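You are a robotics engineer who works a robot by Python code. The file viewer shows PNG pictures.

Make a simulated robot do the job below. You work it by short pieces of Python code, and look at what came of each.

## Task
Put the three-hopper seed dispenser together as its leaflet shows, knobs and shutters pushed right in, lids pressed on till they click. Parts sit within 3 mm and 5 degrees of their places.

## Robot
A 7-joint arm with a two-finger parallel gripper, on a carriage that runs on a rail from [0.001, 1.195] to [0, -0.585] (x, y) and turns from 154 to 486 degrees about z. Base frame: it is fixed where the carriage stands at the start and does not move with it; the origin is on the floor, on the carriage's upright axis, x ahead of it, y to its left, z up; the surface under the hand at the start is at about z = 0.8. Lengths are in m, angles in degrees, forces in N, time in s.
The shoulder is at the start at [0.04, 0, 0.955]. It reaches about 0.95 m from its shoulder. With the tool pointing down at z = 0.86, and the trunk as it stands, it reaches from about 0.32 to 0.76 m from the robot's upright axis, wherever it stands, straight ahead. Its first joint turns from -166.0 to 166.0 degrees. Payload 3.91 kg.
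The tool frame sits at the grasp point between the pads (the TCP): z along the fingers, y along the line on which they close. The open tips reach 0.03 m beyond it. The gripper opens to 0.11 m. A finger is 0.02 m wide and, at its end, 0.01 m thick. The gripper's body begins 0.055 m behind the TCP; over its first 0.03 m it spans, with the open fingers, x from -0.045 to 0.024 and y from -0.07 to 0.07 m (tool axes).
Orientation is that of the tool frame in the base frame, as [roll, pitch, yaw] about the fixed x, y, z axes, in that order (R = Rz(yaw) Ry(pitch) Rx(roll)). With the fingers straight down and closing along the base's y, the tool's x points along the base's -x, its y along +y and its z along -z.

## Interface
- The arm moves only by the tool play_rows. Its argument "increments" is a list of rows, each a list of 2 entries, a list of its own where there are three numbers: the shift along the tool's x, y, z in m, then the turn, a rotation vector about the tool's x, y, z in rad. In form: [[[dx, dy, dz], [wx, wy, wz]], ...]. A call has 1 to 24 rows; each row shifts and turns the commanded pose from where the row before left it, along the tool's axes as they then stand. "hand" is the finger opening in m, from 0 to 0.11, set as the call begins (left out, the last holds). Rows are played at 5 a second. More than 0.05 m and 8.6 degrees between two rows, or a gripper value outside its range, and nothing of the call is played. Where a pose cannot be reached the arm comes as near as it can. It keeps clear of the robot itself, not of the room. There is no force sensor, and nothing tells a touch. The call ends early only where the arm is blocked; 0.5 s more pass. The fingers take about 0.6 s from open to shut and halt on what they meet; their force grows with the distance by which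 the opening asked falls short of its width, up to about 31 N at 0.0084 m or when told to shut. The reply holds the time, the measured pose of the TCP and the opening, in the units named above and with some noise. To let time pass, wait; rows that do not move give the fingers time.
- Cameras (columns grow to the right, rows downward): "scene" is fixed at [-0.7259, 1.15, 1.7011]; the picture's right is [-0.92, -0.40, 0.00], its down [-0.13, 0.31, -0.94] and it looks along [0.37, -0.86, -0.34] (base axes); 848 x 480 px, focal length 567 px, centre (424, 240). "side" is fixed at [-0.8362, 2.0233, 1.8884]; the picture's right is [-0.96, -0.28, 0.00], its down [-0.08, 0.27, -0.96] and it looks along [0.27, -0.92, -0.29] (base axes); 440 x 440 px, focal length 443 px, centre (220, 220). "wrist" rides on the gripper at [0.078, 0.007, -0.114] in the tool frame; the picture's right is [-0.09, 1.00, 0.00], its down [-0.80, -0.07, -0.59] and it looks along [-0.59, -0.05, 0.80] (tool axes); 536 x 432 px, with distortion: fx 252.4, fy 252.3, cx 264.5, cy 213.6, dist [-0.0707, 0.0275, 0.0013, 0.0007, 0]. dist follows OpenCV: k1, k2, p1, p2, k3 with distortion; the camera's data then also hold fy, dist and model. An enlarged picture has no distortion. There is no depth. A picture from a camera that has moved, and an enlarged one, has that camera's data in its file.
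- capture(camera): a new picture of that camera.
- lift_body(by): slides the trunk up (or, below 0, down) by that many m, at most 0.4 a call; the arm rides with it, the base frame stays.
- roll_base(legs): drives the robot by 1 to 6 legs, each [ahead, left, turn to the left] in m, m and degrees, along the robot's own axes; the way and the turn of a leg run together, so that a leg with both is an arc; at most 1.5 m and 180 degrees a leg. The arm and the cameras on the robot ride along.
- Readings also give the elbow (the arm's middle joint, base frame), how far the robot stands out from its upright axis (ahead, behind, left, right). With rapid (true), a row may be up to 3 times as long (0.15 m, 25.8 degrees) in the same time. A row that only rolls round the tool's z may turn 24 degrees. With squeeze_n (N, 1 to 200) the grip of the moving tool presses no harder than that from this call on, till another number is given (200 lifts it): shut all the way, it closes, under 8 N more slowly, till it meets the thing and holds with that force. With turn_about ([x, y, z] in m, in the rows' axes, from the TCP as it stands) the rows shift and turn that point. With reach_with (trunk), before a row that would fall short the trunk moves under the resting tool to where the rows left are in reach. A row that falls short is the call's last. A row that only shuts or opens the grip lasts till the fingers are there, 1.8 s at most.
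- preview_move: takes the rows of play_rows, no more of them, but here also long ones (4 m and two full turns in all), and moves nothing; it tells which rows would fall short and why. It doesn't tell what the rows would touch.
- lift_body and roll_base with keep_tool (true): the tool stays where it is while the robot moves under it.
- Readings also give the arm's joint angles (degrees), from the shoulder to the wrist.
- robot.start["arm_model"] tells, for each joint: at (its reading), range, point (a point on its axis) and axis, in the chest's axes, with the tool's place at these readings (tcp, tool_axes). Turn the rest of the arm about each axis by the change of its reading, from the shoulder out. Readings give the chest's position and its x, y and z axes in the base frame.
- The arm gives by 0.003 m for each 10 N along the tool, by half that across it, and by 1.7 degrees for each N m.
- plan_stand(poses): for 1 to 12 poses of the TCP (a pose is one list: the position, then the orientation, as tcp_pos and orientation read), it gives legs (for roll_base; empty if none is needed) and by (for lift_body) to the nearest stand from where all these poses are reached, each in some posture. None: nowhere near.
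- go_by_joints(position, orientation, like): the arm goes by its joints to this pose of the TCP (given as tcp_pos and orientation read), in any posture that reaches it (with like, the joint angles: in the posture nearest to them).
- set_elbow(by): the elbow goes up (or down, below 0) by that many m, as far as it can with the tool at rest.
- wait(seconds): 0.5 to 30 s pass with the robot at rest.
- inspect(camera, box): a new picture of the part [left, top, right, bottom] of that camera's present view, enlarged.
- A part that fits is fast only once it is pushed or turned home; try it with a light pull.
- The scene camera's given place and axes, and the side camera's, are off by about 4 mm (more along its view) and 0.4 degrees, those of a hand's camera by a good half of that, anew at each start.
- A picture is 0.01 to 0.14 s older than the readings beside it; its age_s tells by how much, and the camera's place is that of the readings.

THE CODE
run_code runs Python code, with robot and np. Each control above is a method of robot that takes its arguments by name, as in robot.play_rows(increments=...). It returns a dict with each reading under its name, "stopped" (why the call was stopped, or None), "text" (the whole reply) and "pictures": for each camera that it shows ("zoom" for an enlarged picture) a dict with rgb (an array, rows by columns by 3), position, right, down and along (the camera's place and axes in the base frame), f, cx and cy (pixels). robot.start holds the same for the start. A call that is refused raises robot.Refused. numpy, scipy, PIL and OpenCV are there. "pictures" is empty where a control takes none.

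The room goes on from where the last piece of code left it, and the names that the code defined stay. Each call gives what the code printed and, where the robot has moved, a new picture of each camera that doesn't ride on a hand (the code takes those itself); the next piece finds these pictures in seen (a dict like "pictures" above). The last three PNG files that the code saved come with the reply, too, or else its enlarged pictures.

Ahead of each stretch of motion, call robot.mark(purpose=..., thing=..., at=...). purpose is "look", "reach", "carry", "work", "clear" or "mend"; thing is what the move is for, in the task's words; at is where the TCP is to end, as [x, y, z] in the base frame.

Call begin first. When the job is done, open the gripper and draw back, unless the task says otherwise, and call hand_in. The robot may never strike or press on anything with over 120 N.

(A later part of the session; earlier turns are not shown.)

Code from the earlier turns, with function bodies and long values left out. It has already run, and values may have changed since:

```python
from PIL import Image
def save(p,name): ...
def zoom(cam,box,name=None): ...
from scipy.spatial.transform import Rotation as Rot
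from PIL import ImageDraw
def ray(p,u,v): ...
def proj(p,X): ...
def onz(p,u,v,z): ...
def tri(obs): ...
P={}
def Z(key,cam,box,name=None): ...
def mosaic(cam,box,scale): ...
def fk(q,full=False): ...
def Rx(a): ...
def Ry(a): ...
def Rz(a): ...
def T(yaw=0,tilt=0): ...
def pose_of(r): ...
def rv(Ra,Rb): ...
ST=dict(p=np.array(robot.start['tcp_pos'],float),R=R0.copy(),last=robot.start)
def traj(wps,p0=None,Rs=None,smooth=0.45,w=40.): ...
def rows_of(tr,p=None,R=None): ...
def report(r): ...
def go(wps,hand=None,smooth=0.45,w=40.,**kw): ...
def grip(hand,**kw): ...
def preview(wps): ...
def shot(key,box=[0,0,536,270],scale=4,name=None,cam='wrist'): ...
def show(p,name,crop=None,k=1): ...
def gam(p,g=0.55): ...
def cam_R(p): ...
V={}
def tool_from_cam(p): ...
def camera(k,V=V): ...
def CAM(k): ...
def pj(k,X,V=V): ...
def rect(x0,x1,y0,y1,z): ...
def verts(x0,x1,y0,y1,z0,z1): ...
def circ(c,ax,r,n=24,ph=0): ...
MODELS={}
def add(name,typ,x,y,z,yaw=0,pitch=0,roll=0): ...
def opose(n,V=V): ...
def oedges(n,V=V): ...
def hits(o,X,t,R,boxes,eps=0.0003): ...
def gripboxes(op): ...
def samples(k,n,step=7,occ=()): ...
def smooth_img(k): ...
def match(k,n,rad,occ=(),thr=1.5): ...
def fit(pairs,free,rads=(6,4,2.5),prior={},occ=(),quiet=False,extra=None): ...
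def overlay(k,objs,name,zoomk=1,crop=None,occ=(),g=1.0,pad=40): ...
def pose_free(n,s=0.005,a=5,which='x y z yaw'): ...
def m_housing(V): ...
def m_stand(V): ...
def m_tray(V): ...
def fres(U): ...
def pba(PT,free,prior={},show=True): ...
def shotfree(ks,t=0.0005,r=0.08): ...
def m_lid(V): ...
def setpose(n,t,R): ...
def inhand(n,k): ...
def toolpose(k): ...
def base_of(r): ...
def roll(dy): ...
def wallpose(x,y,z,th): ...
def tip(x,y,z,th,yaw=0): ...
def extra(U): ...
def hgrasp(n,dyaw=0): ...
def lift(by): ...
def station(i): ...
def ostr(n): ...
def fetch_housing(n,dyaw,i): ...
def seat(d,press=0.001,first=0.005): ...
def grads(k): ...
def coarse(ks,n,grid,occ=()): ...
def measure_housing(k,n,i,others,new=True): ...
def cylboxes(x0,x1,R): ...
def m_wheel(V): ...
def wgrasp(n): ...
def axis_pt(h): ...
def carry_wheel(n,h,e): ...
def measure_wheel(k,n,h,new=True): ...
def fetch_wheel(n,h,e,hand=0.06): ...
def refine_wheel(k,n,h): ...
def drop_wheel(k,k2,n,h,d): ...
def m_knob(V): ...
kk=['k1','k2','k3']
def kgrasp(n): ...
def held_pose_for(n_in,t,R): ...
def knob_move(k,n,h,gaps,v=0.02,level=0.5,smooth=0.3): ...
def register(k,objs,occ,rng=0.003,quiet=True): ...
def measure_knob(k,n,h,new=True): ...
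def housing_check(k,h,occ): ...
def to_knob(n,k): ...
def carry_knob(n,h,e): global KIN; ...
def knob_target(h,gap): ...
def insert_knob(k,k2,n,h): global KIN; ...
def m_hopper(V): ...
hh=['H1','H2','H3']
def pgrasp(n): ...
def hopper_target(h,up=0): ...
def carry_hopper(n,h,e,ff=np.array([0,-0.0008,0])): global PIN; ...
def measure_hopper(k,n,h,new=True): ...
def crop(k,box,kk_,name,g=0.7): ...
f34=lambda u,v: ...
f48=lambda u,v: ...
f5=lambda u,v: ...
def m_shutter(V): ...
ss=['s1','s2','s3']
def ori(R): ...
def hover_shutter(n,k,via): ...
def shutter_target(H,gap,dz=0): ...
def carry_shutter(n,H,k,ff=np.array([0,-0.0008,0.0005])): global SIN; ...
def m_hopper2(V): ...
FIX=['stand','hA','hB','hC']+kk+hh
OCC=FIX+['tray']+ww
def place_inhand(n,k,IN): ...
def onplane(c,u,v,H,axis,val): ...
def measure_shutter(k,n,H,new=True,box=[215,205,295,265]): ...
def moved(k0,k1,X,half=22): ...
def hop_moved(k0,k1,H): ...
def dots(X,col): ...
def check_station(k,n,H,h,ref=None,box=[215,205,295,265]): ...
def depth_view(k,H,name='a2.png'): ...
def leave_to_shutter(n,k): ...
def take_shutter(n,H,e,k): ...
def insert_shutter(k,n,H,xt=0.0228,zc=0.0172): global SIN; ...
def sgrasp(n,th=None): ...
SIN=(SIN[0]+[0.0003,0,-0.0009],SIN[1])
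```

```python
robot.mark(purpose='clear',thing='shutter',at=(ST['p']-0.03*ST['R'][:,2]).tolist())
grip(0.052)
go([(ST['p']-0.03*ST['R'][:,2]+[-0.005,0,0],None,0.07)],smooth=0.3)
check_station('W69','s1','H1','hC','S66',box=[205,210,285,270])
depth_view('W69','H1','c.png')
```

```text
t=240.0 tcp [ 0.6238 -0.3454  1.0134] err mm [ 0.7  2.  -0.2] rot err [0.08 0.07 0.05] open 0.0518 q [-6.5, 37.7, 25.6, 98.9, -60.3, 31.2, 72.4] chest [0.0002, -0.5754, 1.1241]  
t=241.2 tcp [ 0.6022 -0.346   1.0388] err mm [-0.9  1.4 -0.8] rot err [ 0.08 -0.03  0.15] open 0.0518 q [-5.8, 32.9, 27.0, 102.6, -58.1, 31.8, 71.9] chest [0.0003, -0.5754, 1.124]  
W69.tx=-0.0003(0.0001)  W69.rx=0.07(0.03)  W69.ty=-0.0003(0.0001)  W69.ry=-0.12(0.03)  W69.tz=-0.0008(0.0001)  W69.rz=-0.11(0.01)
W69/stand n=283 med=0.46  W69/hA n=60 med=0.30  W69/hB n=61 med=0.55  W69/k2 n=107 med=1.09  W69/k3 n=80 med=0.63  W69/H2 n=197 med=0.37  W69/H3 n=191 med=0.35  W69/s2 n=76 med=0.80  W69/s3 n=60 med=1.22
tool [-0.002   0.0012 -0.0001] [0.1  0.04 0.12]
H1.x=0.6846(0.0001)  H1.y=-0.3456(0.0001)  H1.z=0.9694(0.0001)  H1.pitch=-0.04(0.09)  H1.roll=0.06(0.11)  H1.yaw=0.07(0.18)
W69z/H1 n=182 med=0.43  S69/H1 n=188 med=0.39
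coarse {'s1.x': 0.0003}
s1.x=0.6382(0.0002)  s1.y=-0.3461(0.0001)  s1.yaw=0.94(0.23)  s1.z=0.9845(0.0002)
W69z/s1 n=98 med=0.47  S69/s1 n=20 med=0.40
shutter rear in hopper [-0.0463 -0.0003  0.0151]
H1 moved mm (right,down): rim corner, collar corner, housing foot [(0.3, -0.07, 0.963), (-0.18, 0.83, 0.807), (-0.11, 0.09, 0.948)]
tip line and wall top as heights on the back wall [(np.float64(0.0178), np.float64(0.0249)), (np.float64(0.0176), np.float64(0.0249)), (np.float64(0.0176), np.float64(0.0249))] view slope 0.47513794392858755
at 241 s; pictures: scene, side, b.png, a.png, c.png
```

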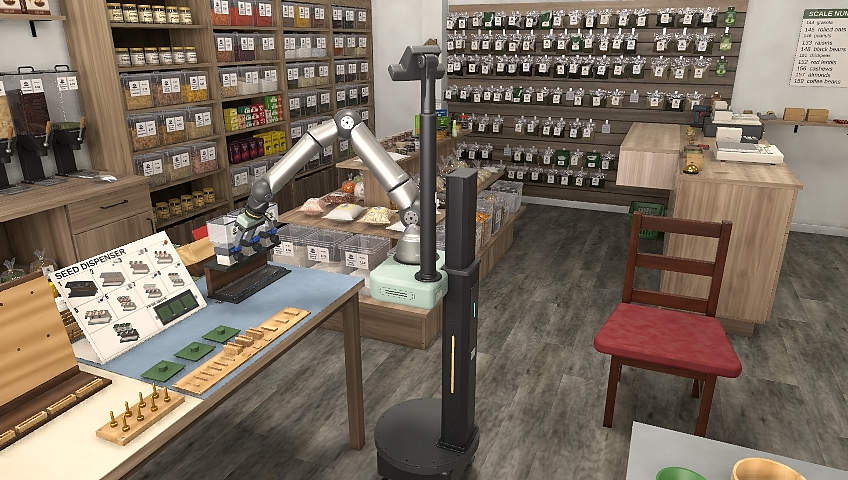

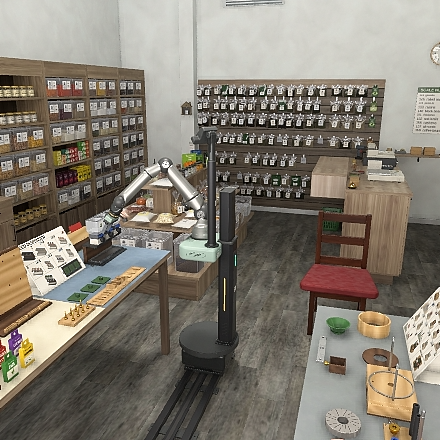

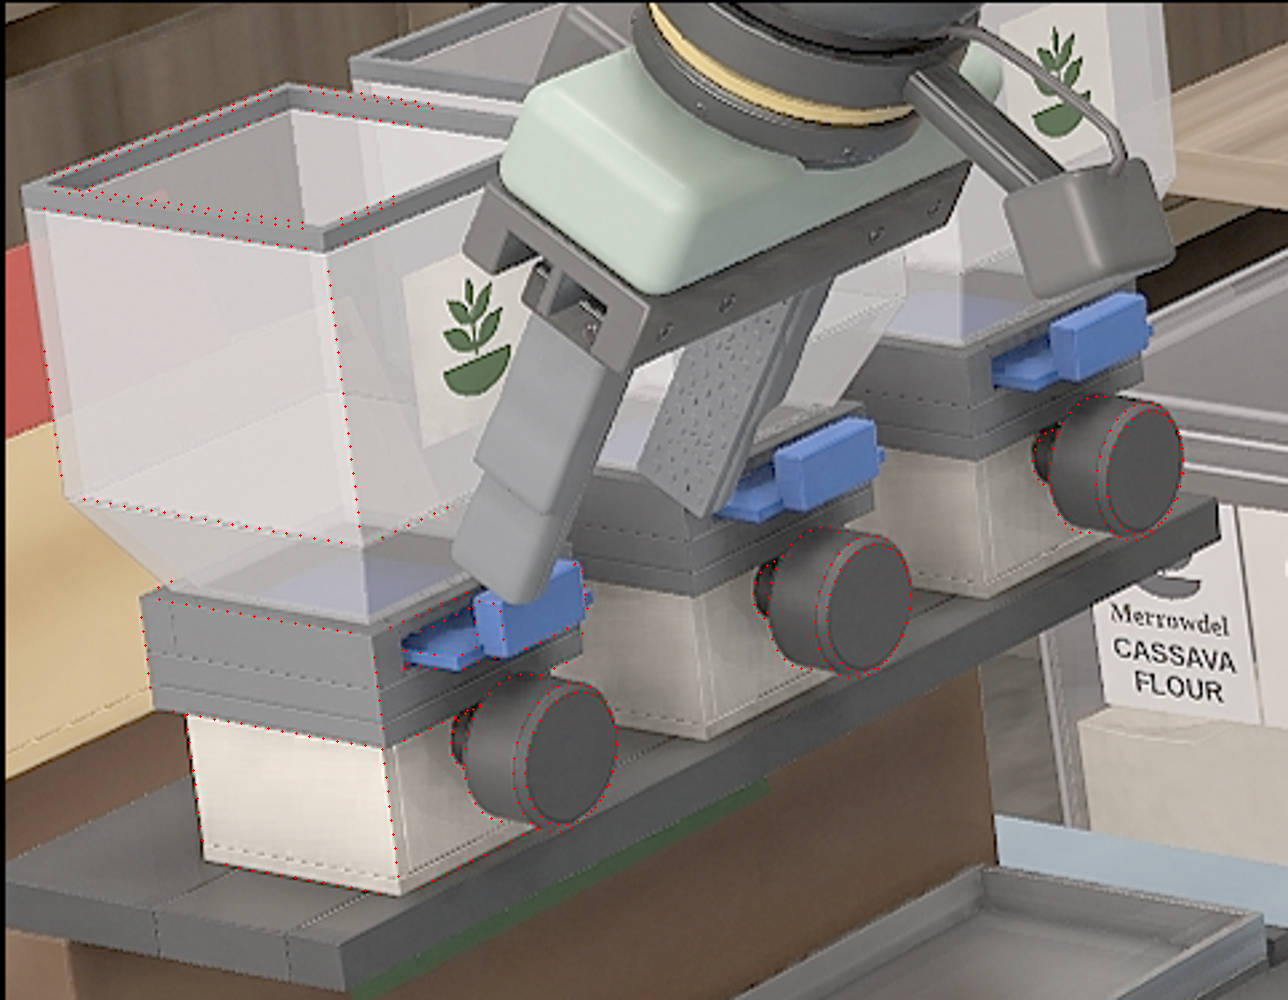

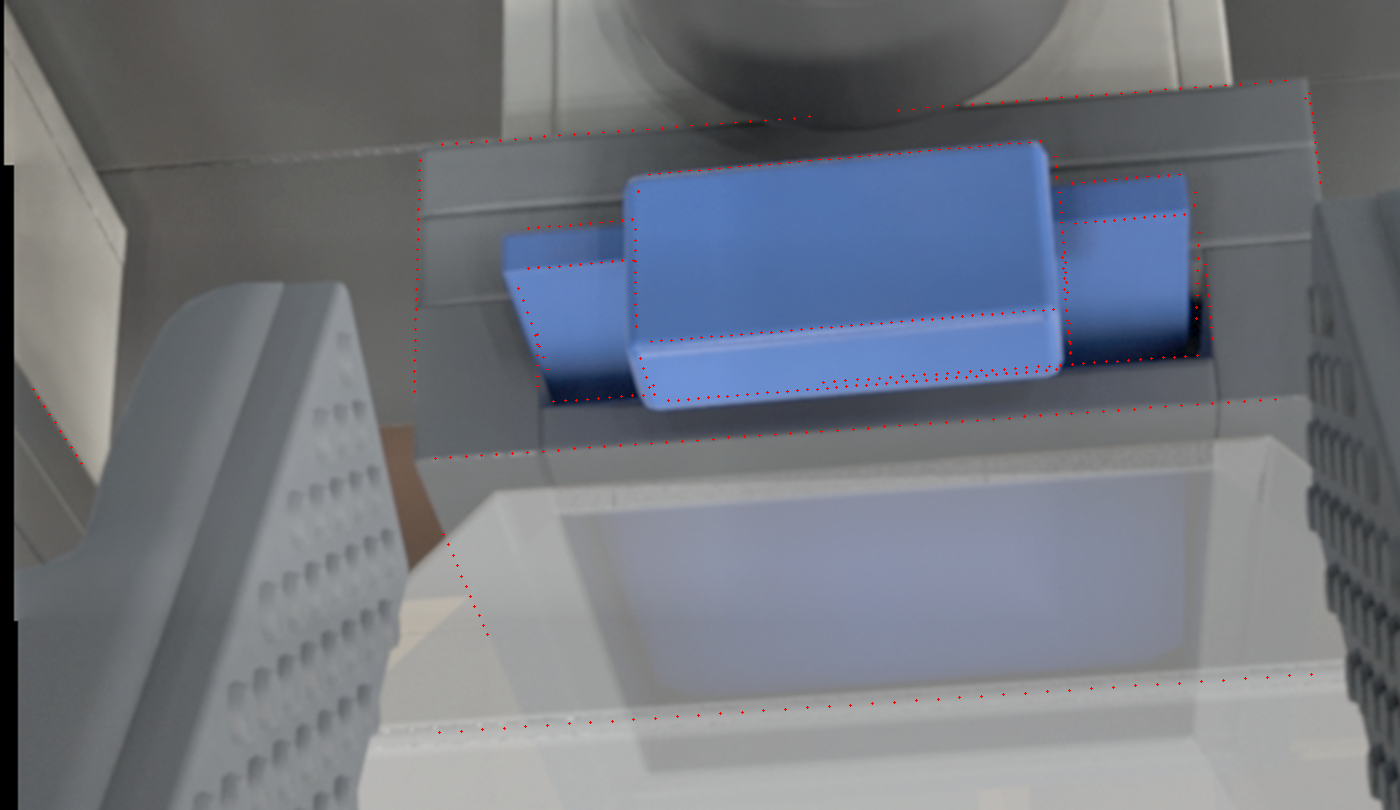

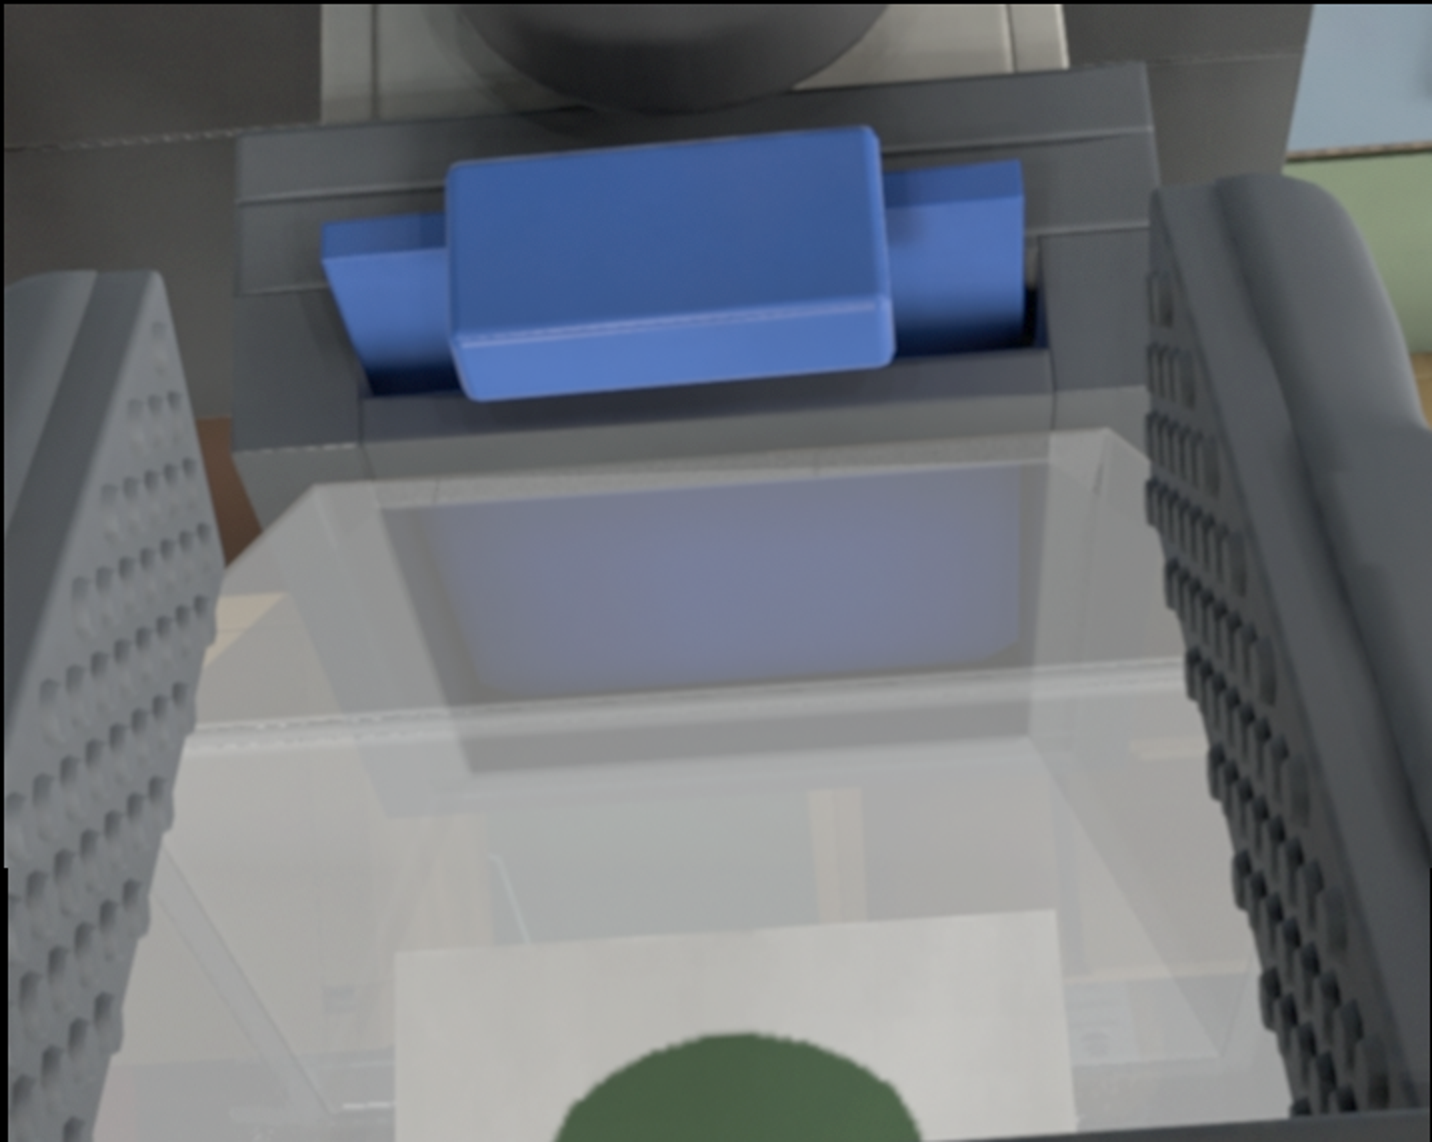

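```python
print({k:round(v,4) for k,v in V.items() if k.startswith('l') and '.' in k and k[1] in 'id123'})
print([station(i) for i in range(3)])
shot('S70',[135,320,245,385],6,'a1.png',cam='scene')
crop('S70',(0,0,848,520),1.8,'a1.png',g=0.6)
ll=['l1','l2','l3']
poses=[[V[n+'.x'],V[n+'.y'],0.842]+ori(T(V[n+'.yaw'])) for n in ll]+[[V[n+'.x'],V[n+'.y'],0.9]+ori(T(0)) for n in ll]+[[0.685,y,z]+ori(T(0)) for y in (-0.346,-0.554) for z in (1.115,1.18)]
print(robot.plan_stand(poses=poses)['text'])
crop('W57',(1000,380,1680,900),2,'a2.png',g=0.5)
```

```text
{'ld.a': 0.0424, 'ld.h': 0.0082, 'ld.kr': 0.012, 'ld.kh': 0.0225, 'l1.x': 0.5051, 'l1.y': -0.0813, 'l1.z': 0.8008, 'l1.yaw': -0.6797, 'l1.pitch': 0.0, 'l1.roll': 0.0, 'l2.x': 0.5033, 'l2.y': 0.0337, 'l2.z': 0.8009, 'l2.yaw': 1.3387, 'l2.pitch': 0.0, 'l2.roll': 0.0, 'l3.x': 0.5067, 'l3.y': 0.1516, 'l3.z': 0.8011, 'l3.yaw': 3.8318, 'l3.pitch': 0.0, 'l3.roll': 0.0}
[array([ 0.6848, -0.3466,  0.9287]), array([ 0.685 , -0.4506,  0.9287]), array([ 0.6851, -0.5547,  0.9287])]
legs: None
by: None
at 241 s; pictures: scene, side, a1.png, a2.png
```

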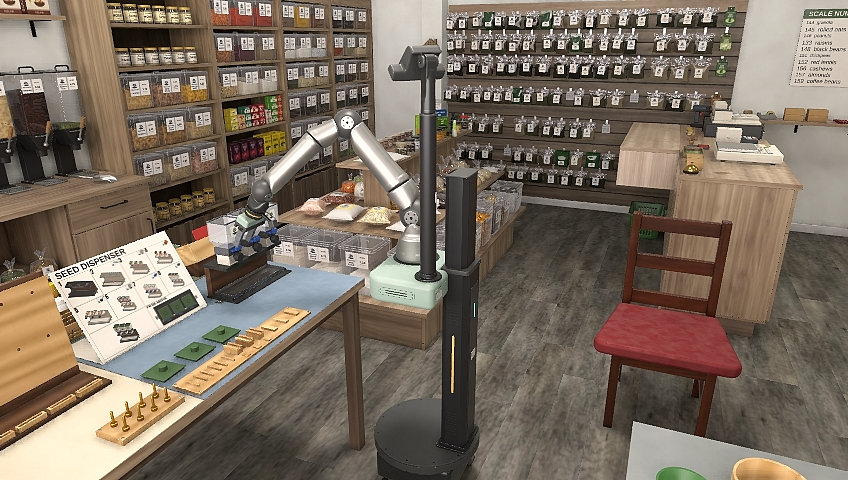

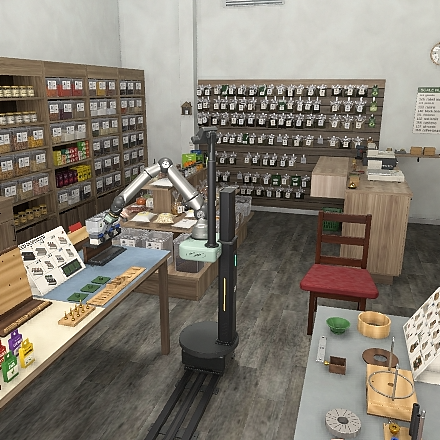

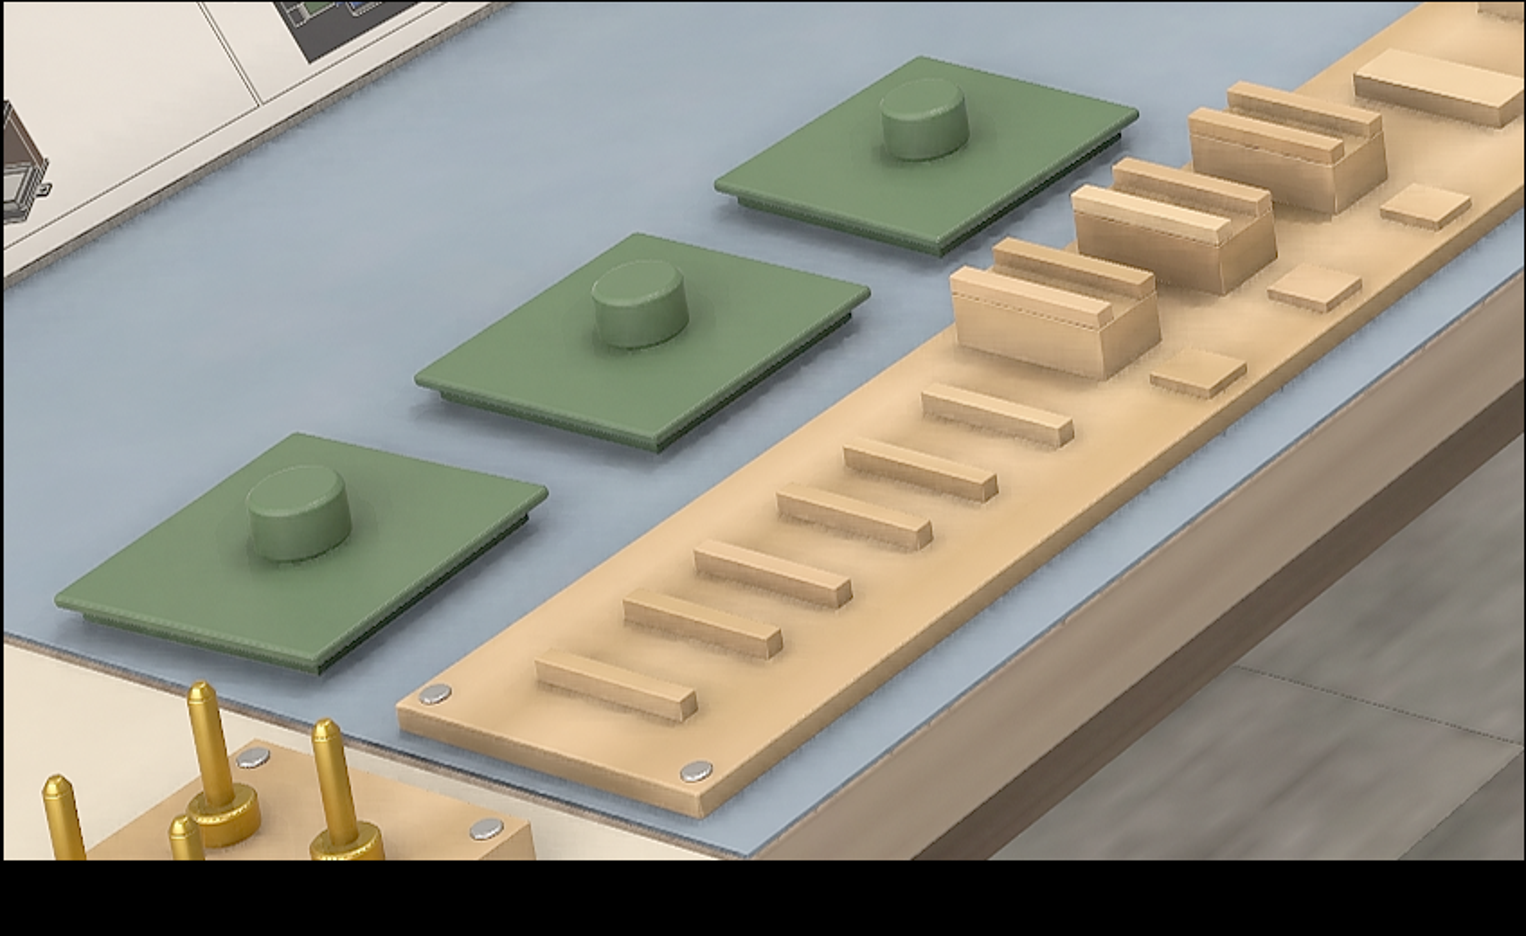

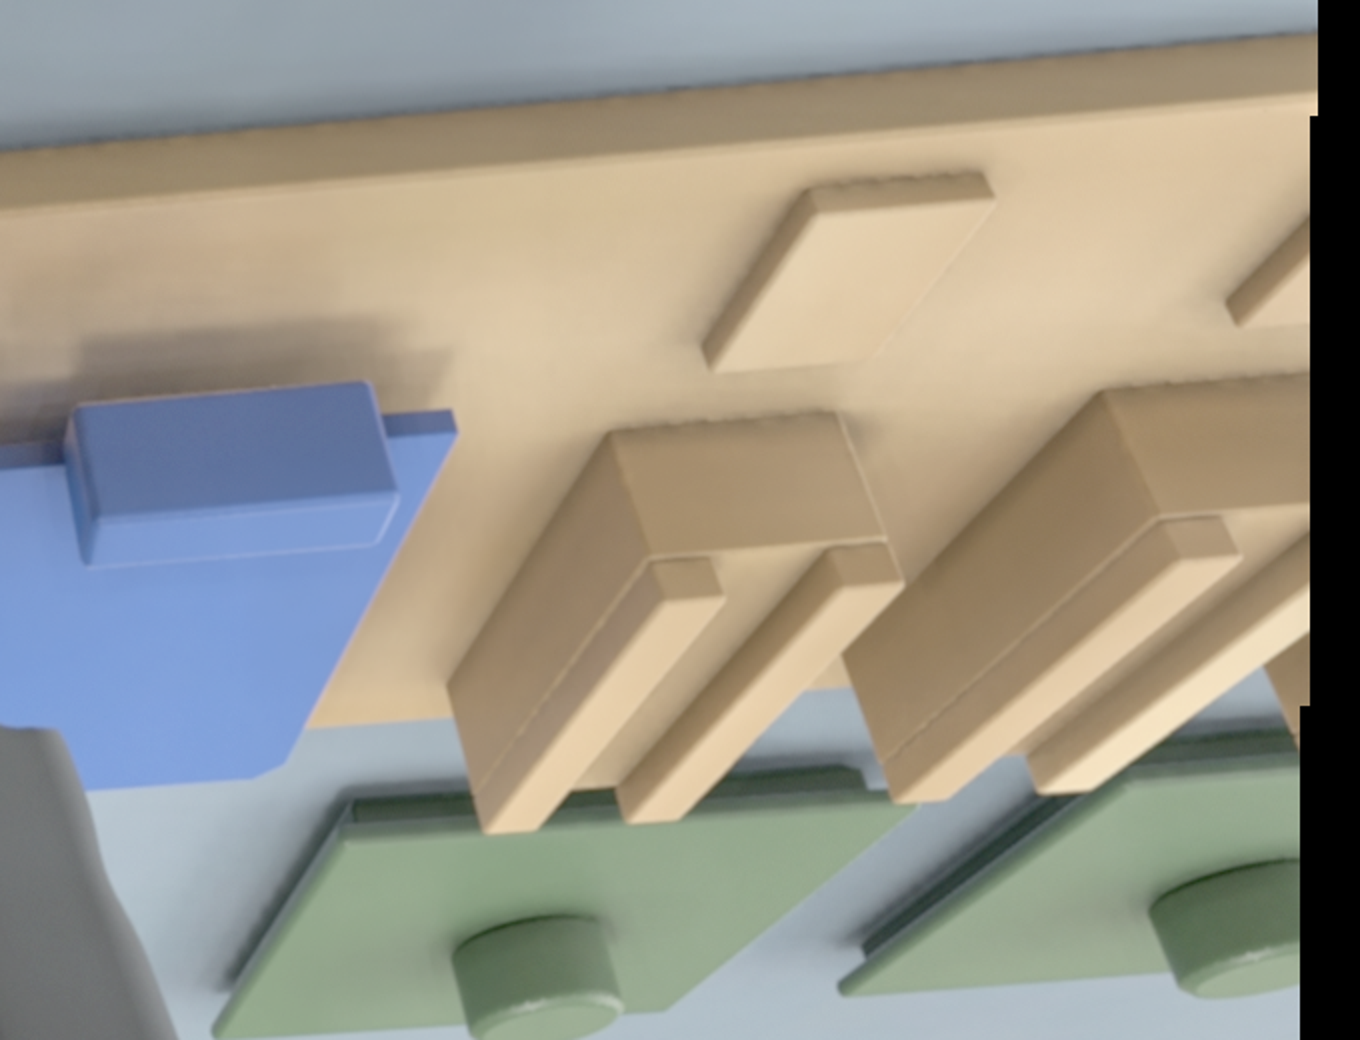

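```python
def ps(P_):
    r=robot.plan_stand(poses=[list(map(float,p[:3]))+ori(T(p[3] if len(p)>3 else 0)) for p in P_]);return r['text'].replace('\n',' ')
Lp={n:(V[n+'.x'],V[n+'.y'],0.8405,V[n+'.yaw']) for n in ll}
for z in (1.15,1.16):
  print(z,'all',ps(list(Lp.values())+[(0.685,-0.554,z),(0.685,-0.346,z)]))
print('l3',ps([Lp['l3']]));print('l2',ps([Lp['l2']]));print('l1',ps([Lp['l1']]))
for yb in (-0.42,-0.375,-0.33,-0.28):
    dy=-0.5755-yb
    for nm,p in list(Lp.items())+[('far',(0.685,-0.554,1.15,0)),('far160',(0.685,-0.554,1.16,0)),('near',(0.685,-0.346,1.165,0))]:
        W=[(np.array([0.53,-0.33,1.03]),T(0,10)),(np.array([p[0],p[1]+dy,p[2]]),T(p[3]))]
        print(yb,nm,robot.preview_move(increments=rows_of(W))['text'][:130])
```

```text
1.15 all legs: None by: None
1.16 all legs: None by: None
l3 legs: [[0.0013, 0.3711, 0.0]] by: 0.0
l2 legs: [[0.001, 0.2961, 0.0]] by: 0.0
l1 legs: [[0.0005, 0.1461, 0.0]] by: 0.0
-0.42 l1 every row is in reach
-0.42 l2 every row is in reach
-0.42 l3 every row is in reach
-0.42 far every row is in reach
-0.42 far160 every row is in reach
-0.42 near every row is in reach
-0.375 l1 every row is in reach
-0.375 l2 every row is in reach
-0.375 l3 every row is in reach
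-0.375 far every row is in reach
-0.375 far160 every row is in reach
-0.375 near every row is in reach
-0.33 l1 every row is in reach
-0.33 l2 every row is in reach
-0.33 l3 every row is in reach
-0.33 far every row is in reach
-0.33 far160 every row is in reach
-0.33 near every row is in reach
-0.28 l1 every row is in reach
-0.28 l2 every row is in reach
-0.28 l3 every row is in reach
-0.28 far every row is in reach
-0.28 far160 every row is in reach
-0.28 near every row is in reach
at 241 s; pictures: scene, side
```

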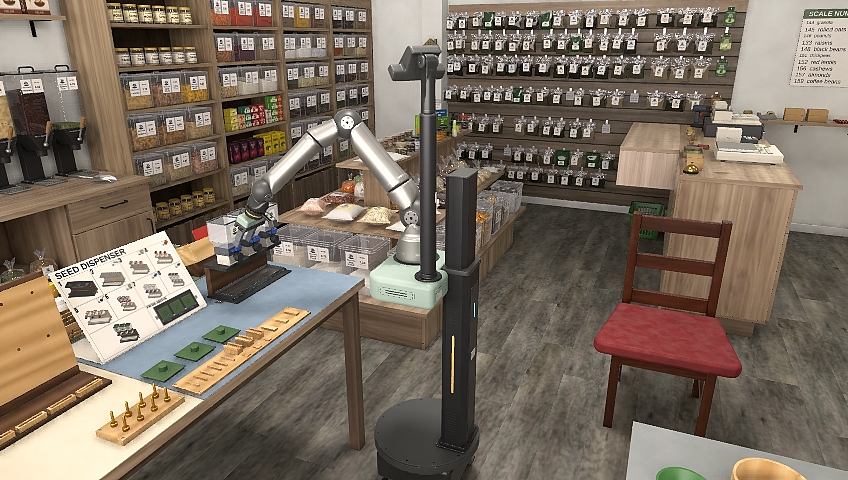

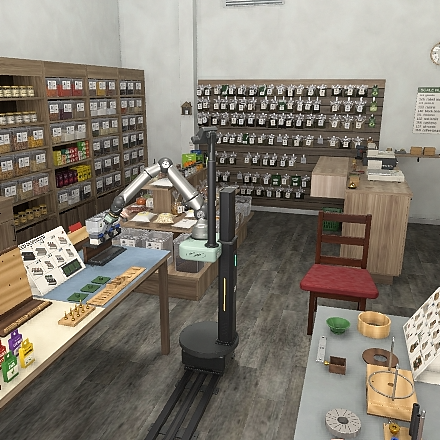

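```python
V.update({'ld.t':0.003,'ld.p':0.0383})
def m_lid2(V):
    a,h,kr,kh,t=[V['ld.'+k] for k in 'a h kr kh t'.split()]
    return rect(-a,a,-a,a,h),[(-a,a,-a,a,h-t,h),(-kr*.85,kr*.85,-kr*.85,kr*.85,h,kh)]
MODELS['lid']=m_lid2
LZ=0.0082+0.0305+0.002
def lgrasp(n): return opose(n)[0]+[0,0,LZ],T(V[n+'.yaw'])
g,Rg=lgrasp('l1')
robot.mark(purpose='reach',thing='lid',at=g.tolist())
go([(ST['p']+[-0.03,0.003,0],T(0,27),0.12),(np.array([0.52,-0.325,0.99]),T(0,5),0.18)],hand=0.04)
err0=np.array(ST['last']['tcp_pos'])-ST['p'];c0=np.array(ST['last']['chest position']);a0=ST['last']['chest axes'][0][1]
r=robot.roll_base(legs=[[0,0.235,0]]);c1=np.array(r['chest position']);a1=r['chest axes'][0][1]
Rb=Rz(np.degrees(a1-a0));ST['p']=Rb@(ST['p']-c0)+c1;ST['R']=Rb@ST['R'];report(r);print(err0,a0,a1)
go([(g+[0.003,0,0.07],Rg,0.18),(g+[0,-0.001,0.035],Rg,0.1)])
shot('W71',[60,0,536,260],4)
e=register('W71',ll,ll)
overlay('W71',ll,'c.png',zoomk=None,occ=ll,g=0.7,pad=100)
```

```text
t=243.1 tcp [ 0.52   -0.3241  0.9892] err mm [ 0.   0.9 -0.8] rot err [ 0.1  -0.2   0.21] open 0.0397 q [0.6, 40.4, 39.8, 100.6, -37.9, 48.0, 57.2] chest [0.0003, -0.5754, 1.1238]  
t=245.0 tcp [ 0.5221 -0.0914  0.9893] err mm [ 1.9  1.  -1.4] rot err [ 0.1 -0.2  0.2] open 0.0397 q [0.6, 40.4, 39.8, 100.6, -37.9, 48.0, 57.2] chest [0.0001, -0.342, 1.1245]  
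[ 0.      0.0009 -0.0008] 0.0032 0.0016
t=247.3 tcp [ 0.5074 -0.0809  0.8758] err mm [ 2.3  1.4 -0.7] rot err [-0.3  -0.5   0.28] open 0.0397 q [-4.5, 52.5, 34.0, 99.6, -42.7, 41.5, 61.9] chest [0.0001, -0.3415, 1.1248]  
W71.tx=-0.0004(0.0001)  W71.rx=0.17(0.06)  W71.ty=-0.0003(0.0002)  W71.ry=0.08(0.04)  W71.tz=-0.0005(0.0001)  W71.rz=-0.06(0.02)
W71/l1 n=166 med=0.47  W71/l2 n=227 med=0.46  W71/l3 n=78 med=0.32
tool [ 0.0016  0.0006 -0.0009] [-0.25 -0.31  0.4 ]
at 247 s; pictures: scene, side, c.png
```

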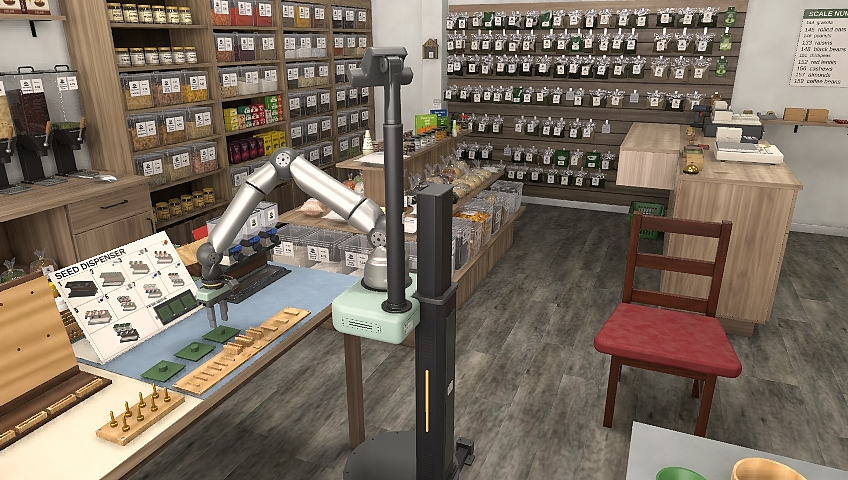

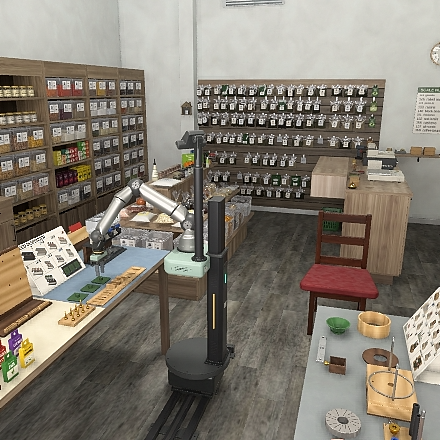

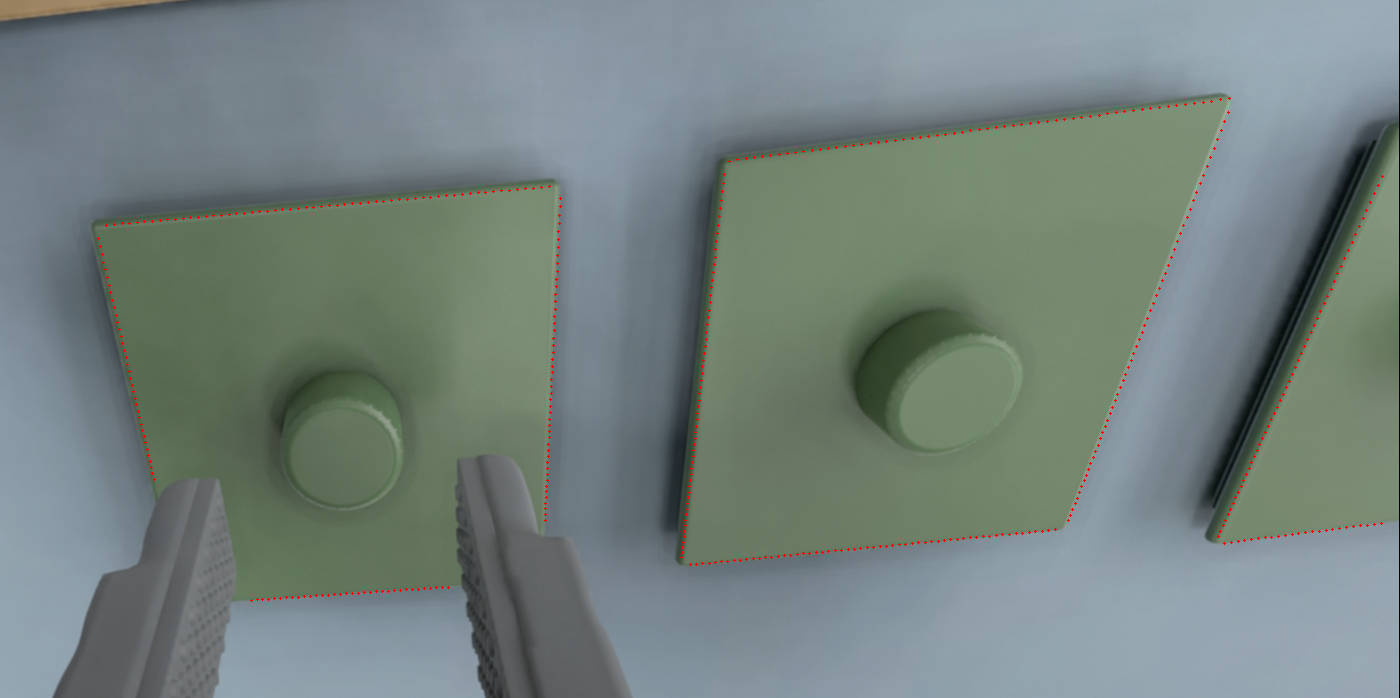

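```python
V.update({'ld.a':0.0424,'ld.hb':0.0052,'ld.p':0.0375,'ld.pz':0.0,'ld.kt':0.0112,'ld.kh':0.0222})
def m_lid3(V):
    a,h,kr,kh,hb,p,pz,kt=[V['ld.'+k] for k in 'a h kr kh hb p pz kt'.split()]
    E=rect(-a,a,-a,a,h)+rect(-a,a,-a,a,hb)
    return E,[(-a,a,-a,a,hb,h),(-kr*.9,kr*.9,-kr*.9,kr*.9,h,kh),(-p,p,-p,p,pz,hb)]
MODELS['lid']=m_lid3
V['S70.rx']=0.0;V['S70.ry']=0.0;P['S70'].pop('open',None)
prs=[('W71',n) for n in ll]+[('S70',n) for n in ll]+[('W45b','l1'),('W57','l1'),('W50','l1')]
free={'ld.a':0.0005,'ld.h':0.0005,'ld.hb':0.0005};free.update(shotfree(['W71'],0.0005,0.05));free.update({'S70.rx':0.02,'S70.ry':0.02})
for n in ll: free.update(pose_free(n,0.0005,0.3,'x y yaw'))
fit(prs,free,rads=(4,3,2.5),occ=ll)
e=toolpose('W71')[0]-ST['p'];print(e)
overlay('W71',['l1','l2'],'a1.png',zoomk=None,occ=ll,g=0.7)
im=gam(P['S70'],0.5);cb=(10,230,330,390);kz=4.5
I=Image.fromarray(im).crop(cb).resize((int(320*kz),int(160*kz)),Image.BICUBIC);d=ImageDraw.Draw(I);t,R=opose('l3')
for (p_,z_,col) in ((V['ld.a'],V['ld.h'],(255,0,0)),(V['ld.a'],V['ld.hb'],(255,0,0)),(0.0383,0.002,(255,255,0)),(0.0375,-0.001,(0,255,255))):
    for sx,sy in ((1,1),(-1,1),(-1,-1)):
        u,v=(pj('S70',[t+R@[sx*p_,sy*p_,z_]])[0]-cb[:2])*kz;d.ellipse([u-2,v-2,u+2,v+2],fill=col)
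I.save('a2.png')
```

```text
ld.a=0.0426(0.0000)  ld.h=0.0087(0.0001)  ld.hb=0.0056(0.0001)  W71.tx=-0.0008(0.0002)  W71.rx=0.19(0.04)  W71.ty=0.0000(0.0002)  W71.ry=0.06(0.04)  W71.tz=-0.0018(0.0002)  W71.rz=-0.03(0.03)  S70.rx=0.0090(0.0037)  S70.ry=-0.0004(0.0050)  l1.x=0.5047(0.0001)  l1.y=-0.0818(0.0001)  l1.yaw=-0.54(0.06)  l2.x=0.5031(0.0001)  l2.y=0.0337(0.0001)  l2.yaw=1.52(0.07)  l3.x=0.5064(0.0002)  l3.y=0.1520(0.0002)  l3.yaw=3.96(0.09)
W71/l1 n=225 med=0.31  W71/l2 n=286 med=0.46  W71/l3 n=136 med=0.10  S70/l1 n=96 med=0.13  S70/l2 n=105 med=0.28  S70/l3 n=117 med=0.28  W45b/l1 n=244 med=0.47  W57/l1 n=137 med=0.74  W50/l1 n=145 med=0.85
[0.001  0.0002 0.0002]
at 247 s; pictures: a1.png, a2.png
```

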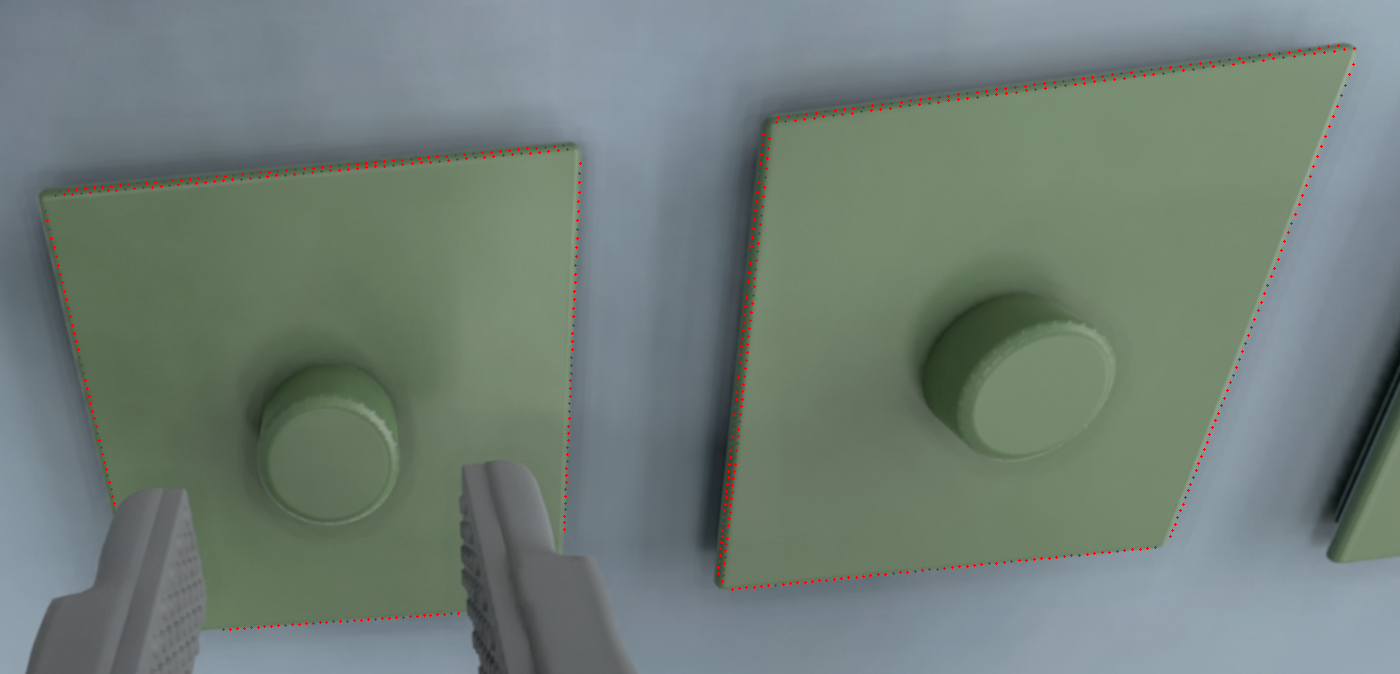

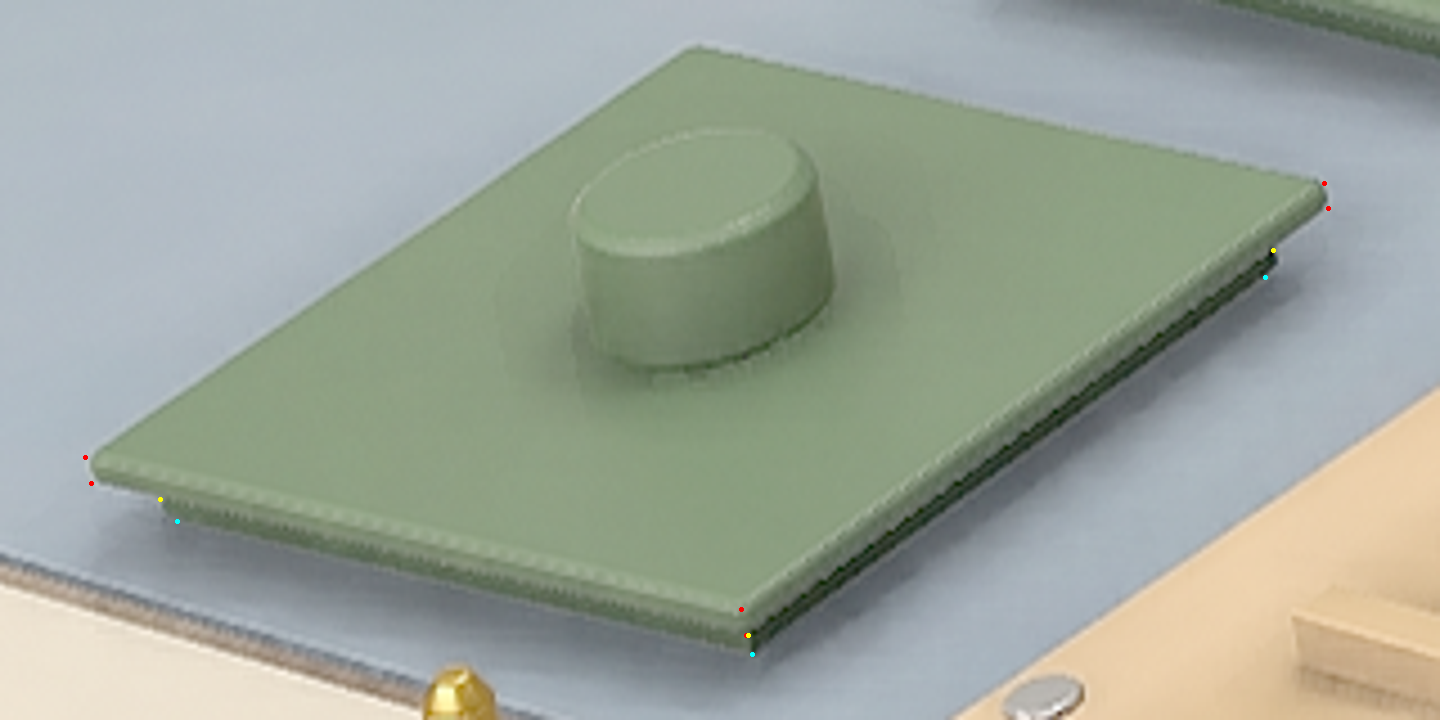

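```python
LZ=0.041
for H in hh: V[H+'.pitch']=V[H+'.roll']=0;V[H+'.z']=0.9695
def lid_target(H,up=0):
    return opose(H)[0]+[0,0,V['hp.h']-V['ld.hb']+up],Rz(V[H+'.yaw'])
def carry_lid(n,H,e,k,ff=np.array([-0.001,-0.0015,0.0005]),rot=None):
    global LIN
    g,Rg=lgrasp(n)
    go([(g-e+[0,0,0.015],Rg,0.07),(g-e,Rg,0.04)],smooth=0.3)
    r=grip(0.0);assert 0.020<r['opening']<0.027
    left=[q for q in ll if V[q+'.z']<0.9]
    shot(k,[60,0,536,260],4);register(k,left,left);LIN=inhand(n,k);print('in hand',LIN[0].round(4),np.degrees(Rot.from_matrix(LIN[1]@T(0)).as_rotvec()).round(2))
    tgt,Rt=held_pose_for(LIN,*lid_target(H,0.012));tgt=tgt+ff
    robot.mark(purpose='carry',thing='lid',at=(tgt-[0,0,0.012]).tolist())
    p0=ST['p'].copy();mid=np.array([0.555,min(tgt[1]+0.13,-0.27),1.158])
    go([(p0+[0,0,0.035],None,0.1),(mid,Rt,0.23),(tgt+[0,0,0.014],Rt,0.16),(tgt,Rt,0.04)])
def measure_lid(k,n,H,new=True,box=[200,185,290,250]):
    s='S'+k[1:]
    if new:
        shot(k,[0,20,536,260],4);shot(s,box,6,cam='scene')
    done=[q for q in ll if V[q+'.z']>0.9 and q!=n];occ=OCC+ss+done+[n]
    for a in shotfree([k]):V[a]=0.
    place_inhand(n,k,LIN)
    register(k,FIX+ss+done,occ)
    tt,Rt=toolpose(k);P[s]['tcp'],P[s]['Rt']=tt,Rt
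    place_inhand(n,k,LIN)
    f={s+'.rx':0.03,s+'.ry':0.03}
    fit([(s,q) for q in hh+done],f,prior={a:0. for a in f},rads=(3,2.5),occ=occ)
    fit([(k,n),(s,n)],pose_free(n,0.0007,0.5,'x y z yaw pitch roll'),rads=(4,3,2.5),occ=occ)
    d=lid_target(H)[0]-opose(n)[0]
    print('inhand',inhand(n,k)[0].round(4),ostr(n),ostr(H));print('to go',d.round(4))
    overlay(s,[n,H],'b.png',zoomk=None,occ=occ,g=0.6);overlay(k,[n]+hh+ss+kk+['stand'],'a.png',zoomk=None,occ=occ,g=0.7)
    return d
carry_lid('l1','H2',e,'W72')
d=measure_lid('W73','l1','H2')
```

```text
t=248.5 tcp [ 0.5051 -0.0815  0.8403] err mm [ 1.4  0.5 -1.3] rot err [-0.2  -0.3   0.04] open 0.0399 q [-6.4, 55.8, 31.2, 98.9, -44.5, 38.3, 63.2] chest [-0.0002, -0.3416, 1.1248]  
t=249.0 tcp [ 0.5052 -0.0815  0.8404] err mm [ 1.5  0.5 -1.2] rot err [ 0.3  -0.1   0.24] open 0.0225 q [-5.9, 55.9, 31.6, 99.0, -44.2, 38.1, 62.6] chest [0.0, -0.3415, 1.1248]  
W72.tx=-0.0007(0.0001)  W72.rx=-0.04(0.05)  W72.ty=-0.0019(0.0002)  W72.ry=-0.03(0.03)  W72.tz=-0.0011(0.0001)  W72.rz=0.08(0.02)
W72/l1 n=239 med=0.69  W72/l2 n=327 med=0.66  W72/l3 n=38 med=1.58
tool [0.0005 0.0002 0.0006] [ 0.38 -0.15  0.03]
in hand [-0.0004 -0.0003  0.0413] [0.38 0.15 0.03]
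t=253.7 tcp [ 0.687  -0.553   1.1423] err mm [3.7 2.2 1.4] rot err [-0.08  0.05  0.05] open 0.0225 q [32.6, 55.0, 40.3, 43.5, -31.7, 89.1, -6.3] chest [0.0001, -0.3415, 1.1248]  
W73.tx=-0.0001(0.0001)  W73.rx=-0.09(0.01)  W73.ty=-0.0007(0.0000)  W73.ry=0.05(0.02)  W73.tz=-0.0022(0.0001)  W73.rz=-0.09(0.01)
W73/stand n=241 med=0.37  W73/hB n=23 med=0.51  W73/hC n=18 med=1.13  W73/k1 n=55 med=1.00  W73/k2 n=51 med=0.85  W73/k3 n=37 med=1.42  W73/H1 n=396 med=0.74  W73/H2 n=253 med=0.56  W73/H3 n=816 med=0.49  W73/s1 n=60 med=1.94  W73/s2 n=43 med=1.26  W73/s3 n=76 med=0.44
tool [0.0026 0.0011 0.0016] [-0.06 -0.14  0.02]
S73.rx=0.0137(0.0015)  S73.ry=0.0004(0.0022)
S73/H1 n=267 med=0.45  S73/H2 n=153 med=0.32  S73/H3 n=206 med=0.33
l1.x=0.6867(0.0001)  l1.y=-0.5544(0.0000)  l1.z=1.1014(0.0001)  l1.yaw=-0.08(0.07)  l1.pitch=0.16(0.12)  l1.roll=0.48(0.21)
W73/l1 n=225 med=0.18  S73/l1 n=61 med=0.69
inhand [-0.0006 -0.0005  0.0411] l1: 0.6867 -0.5544 1.1014  r0.48 p0.16 y-0.08 H2: 0.6848 -0.5538 0.9695  r0.00 p0.00 y0.13
to go [-0.0019  0.0006 -0.0144]
at 254 s; pictures: scene, side, b.png, a.png
```

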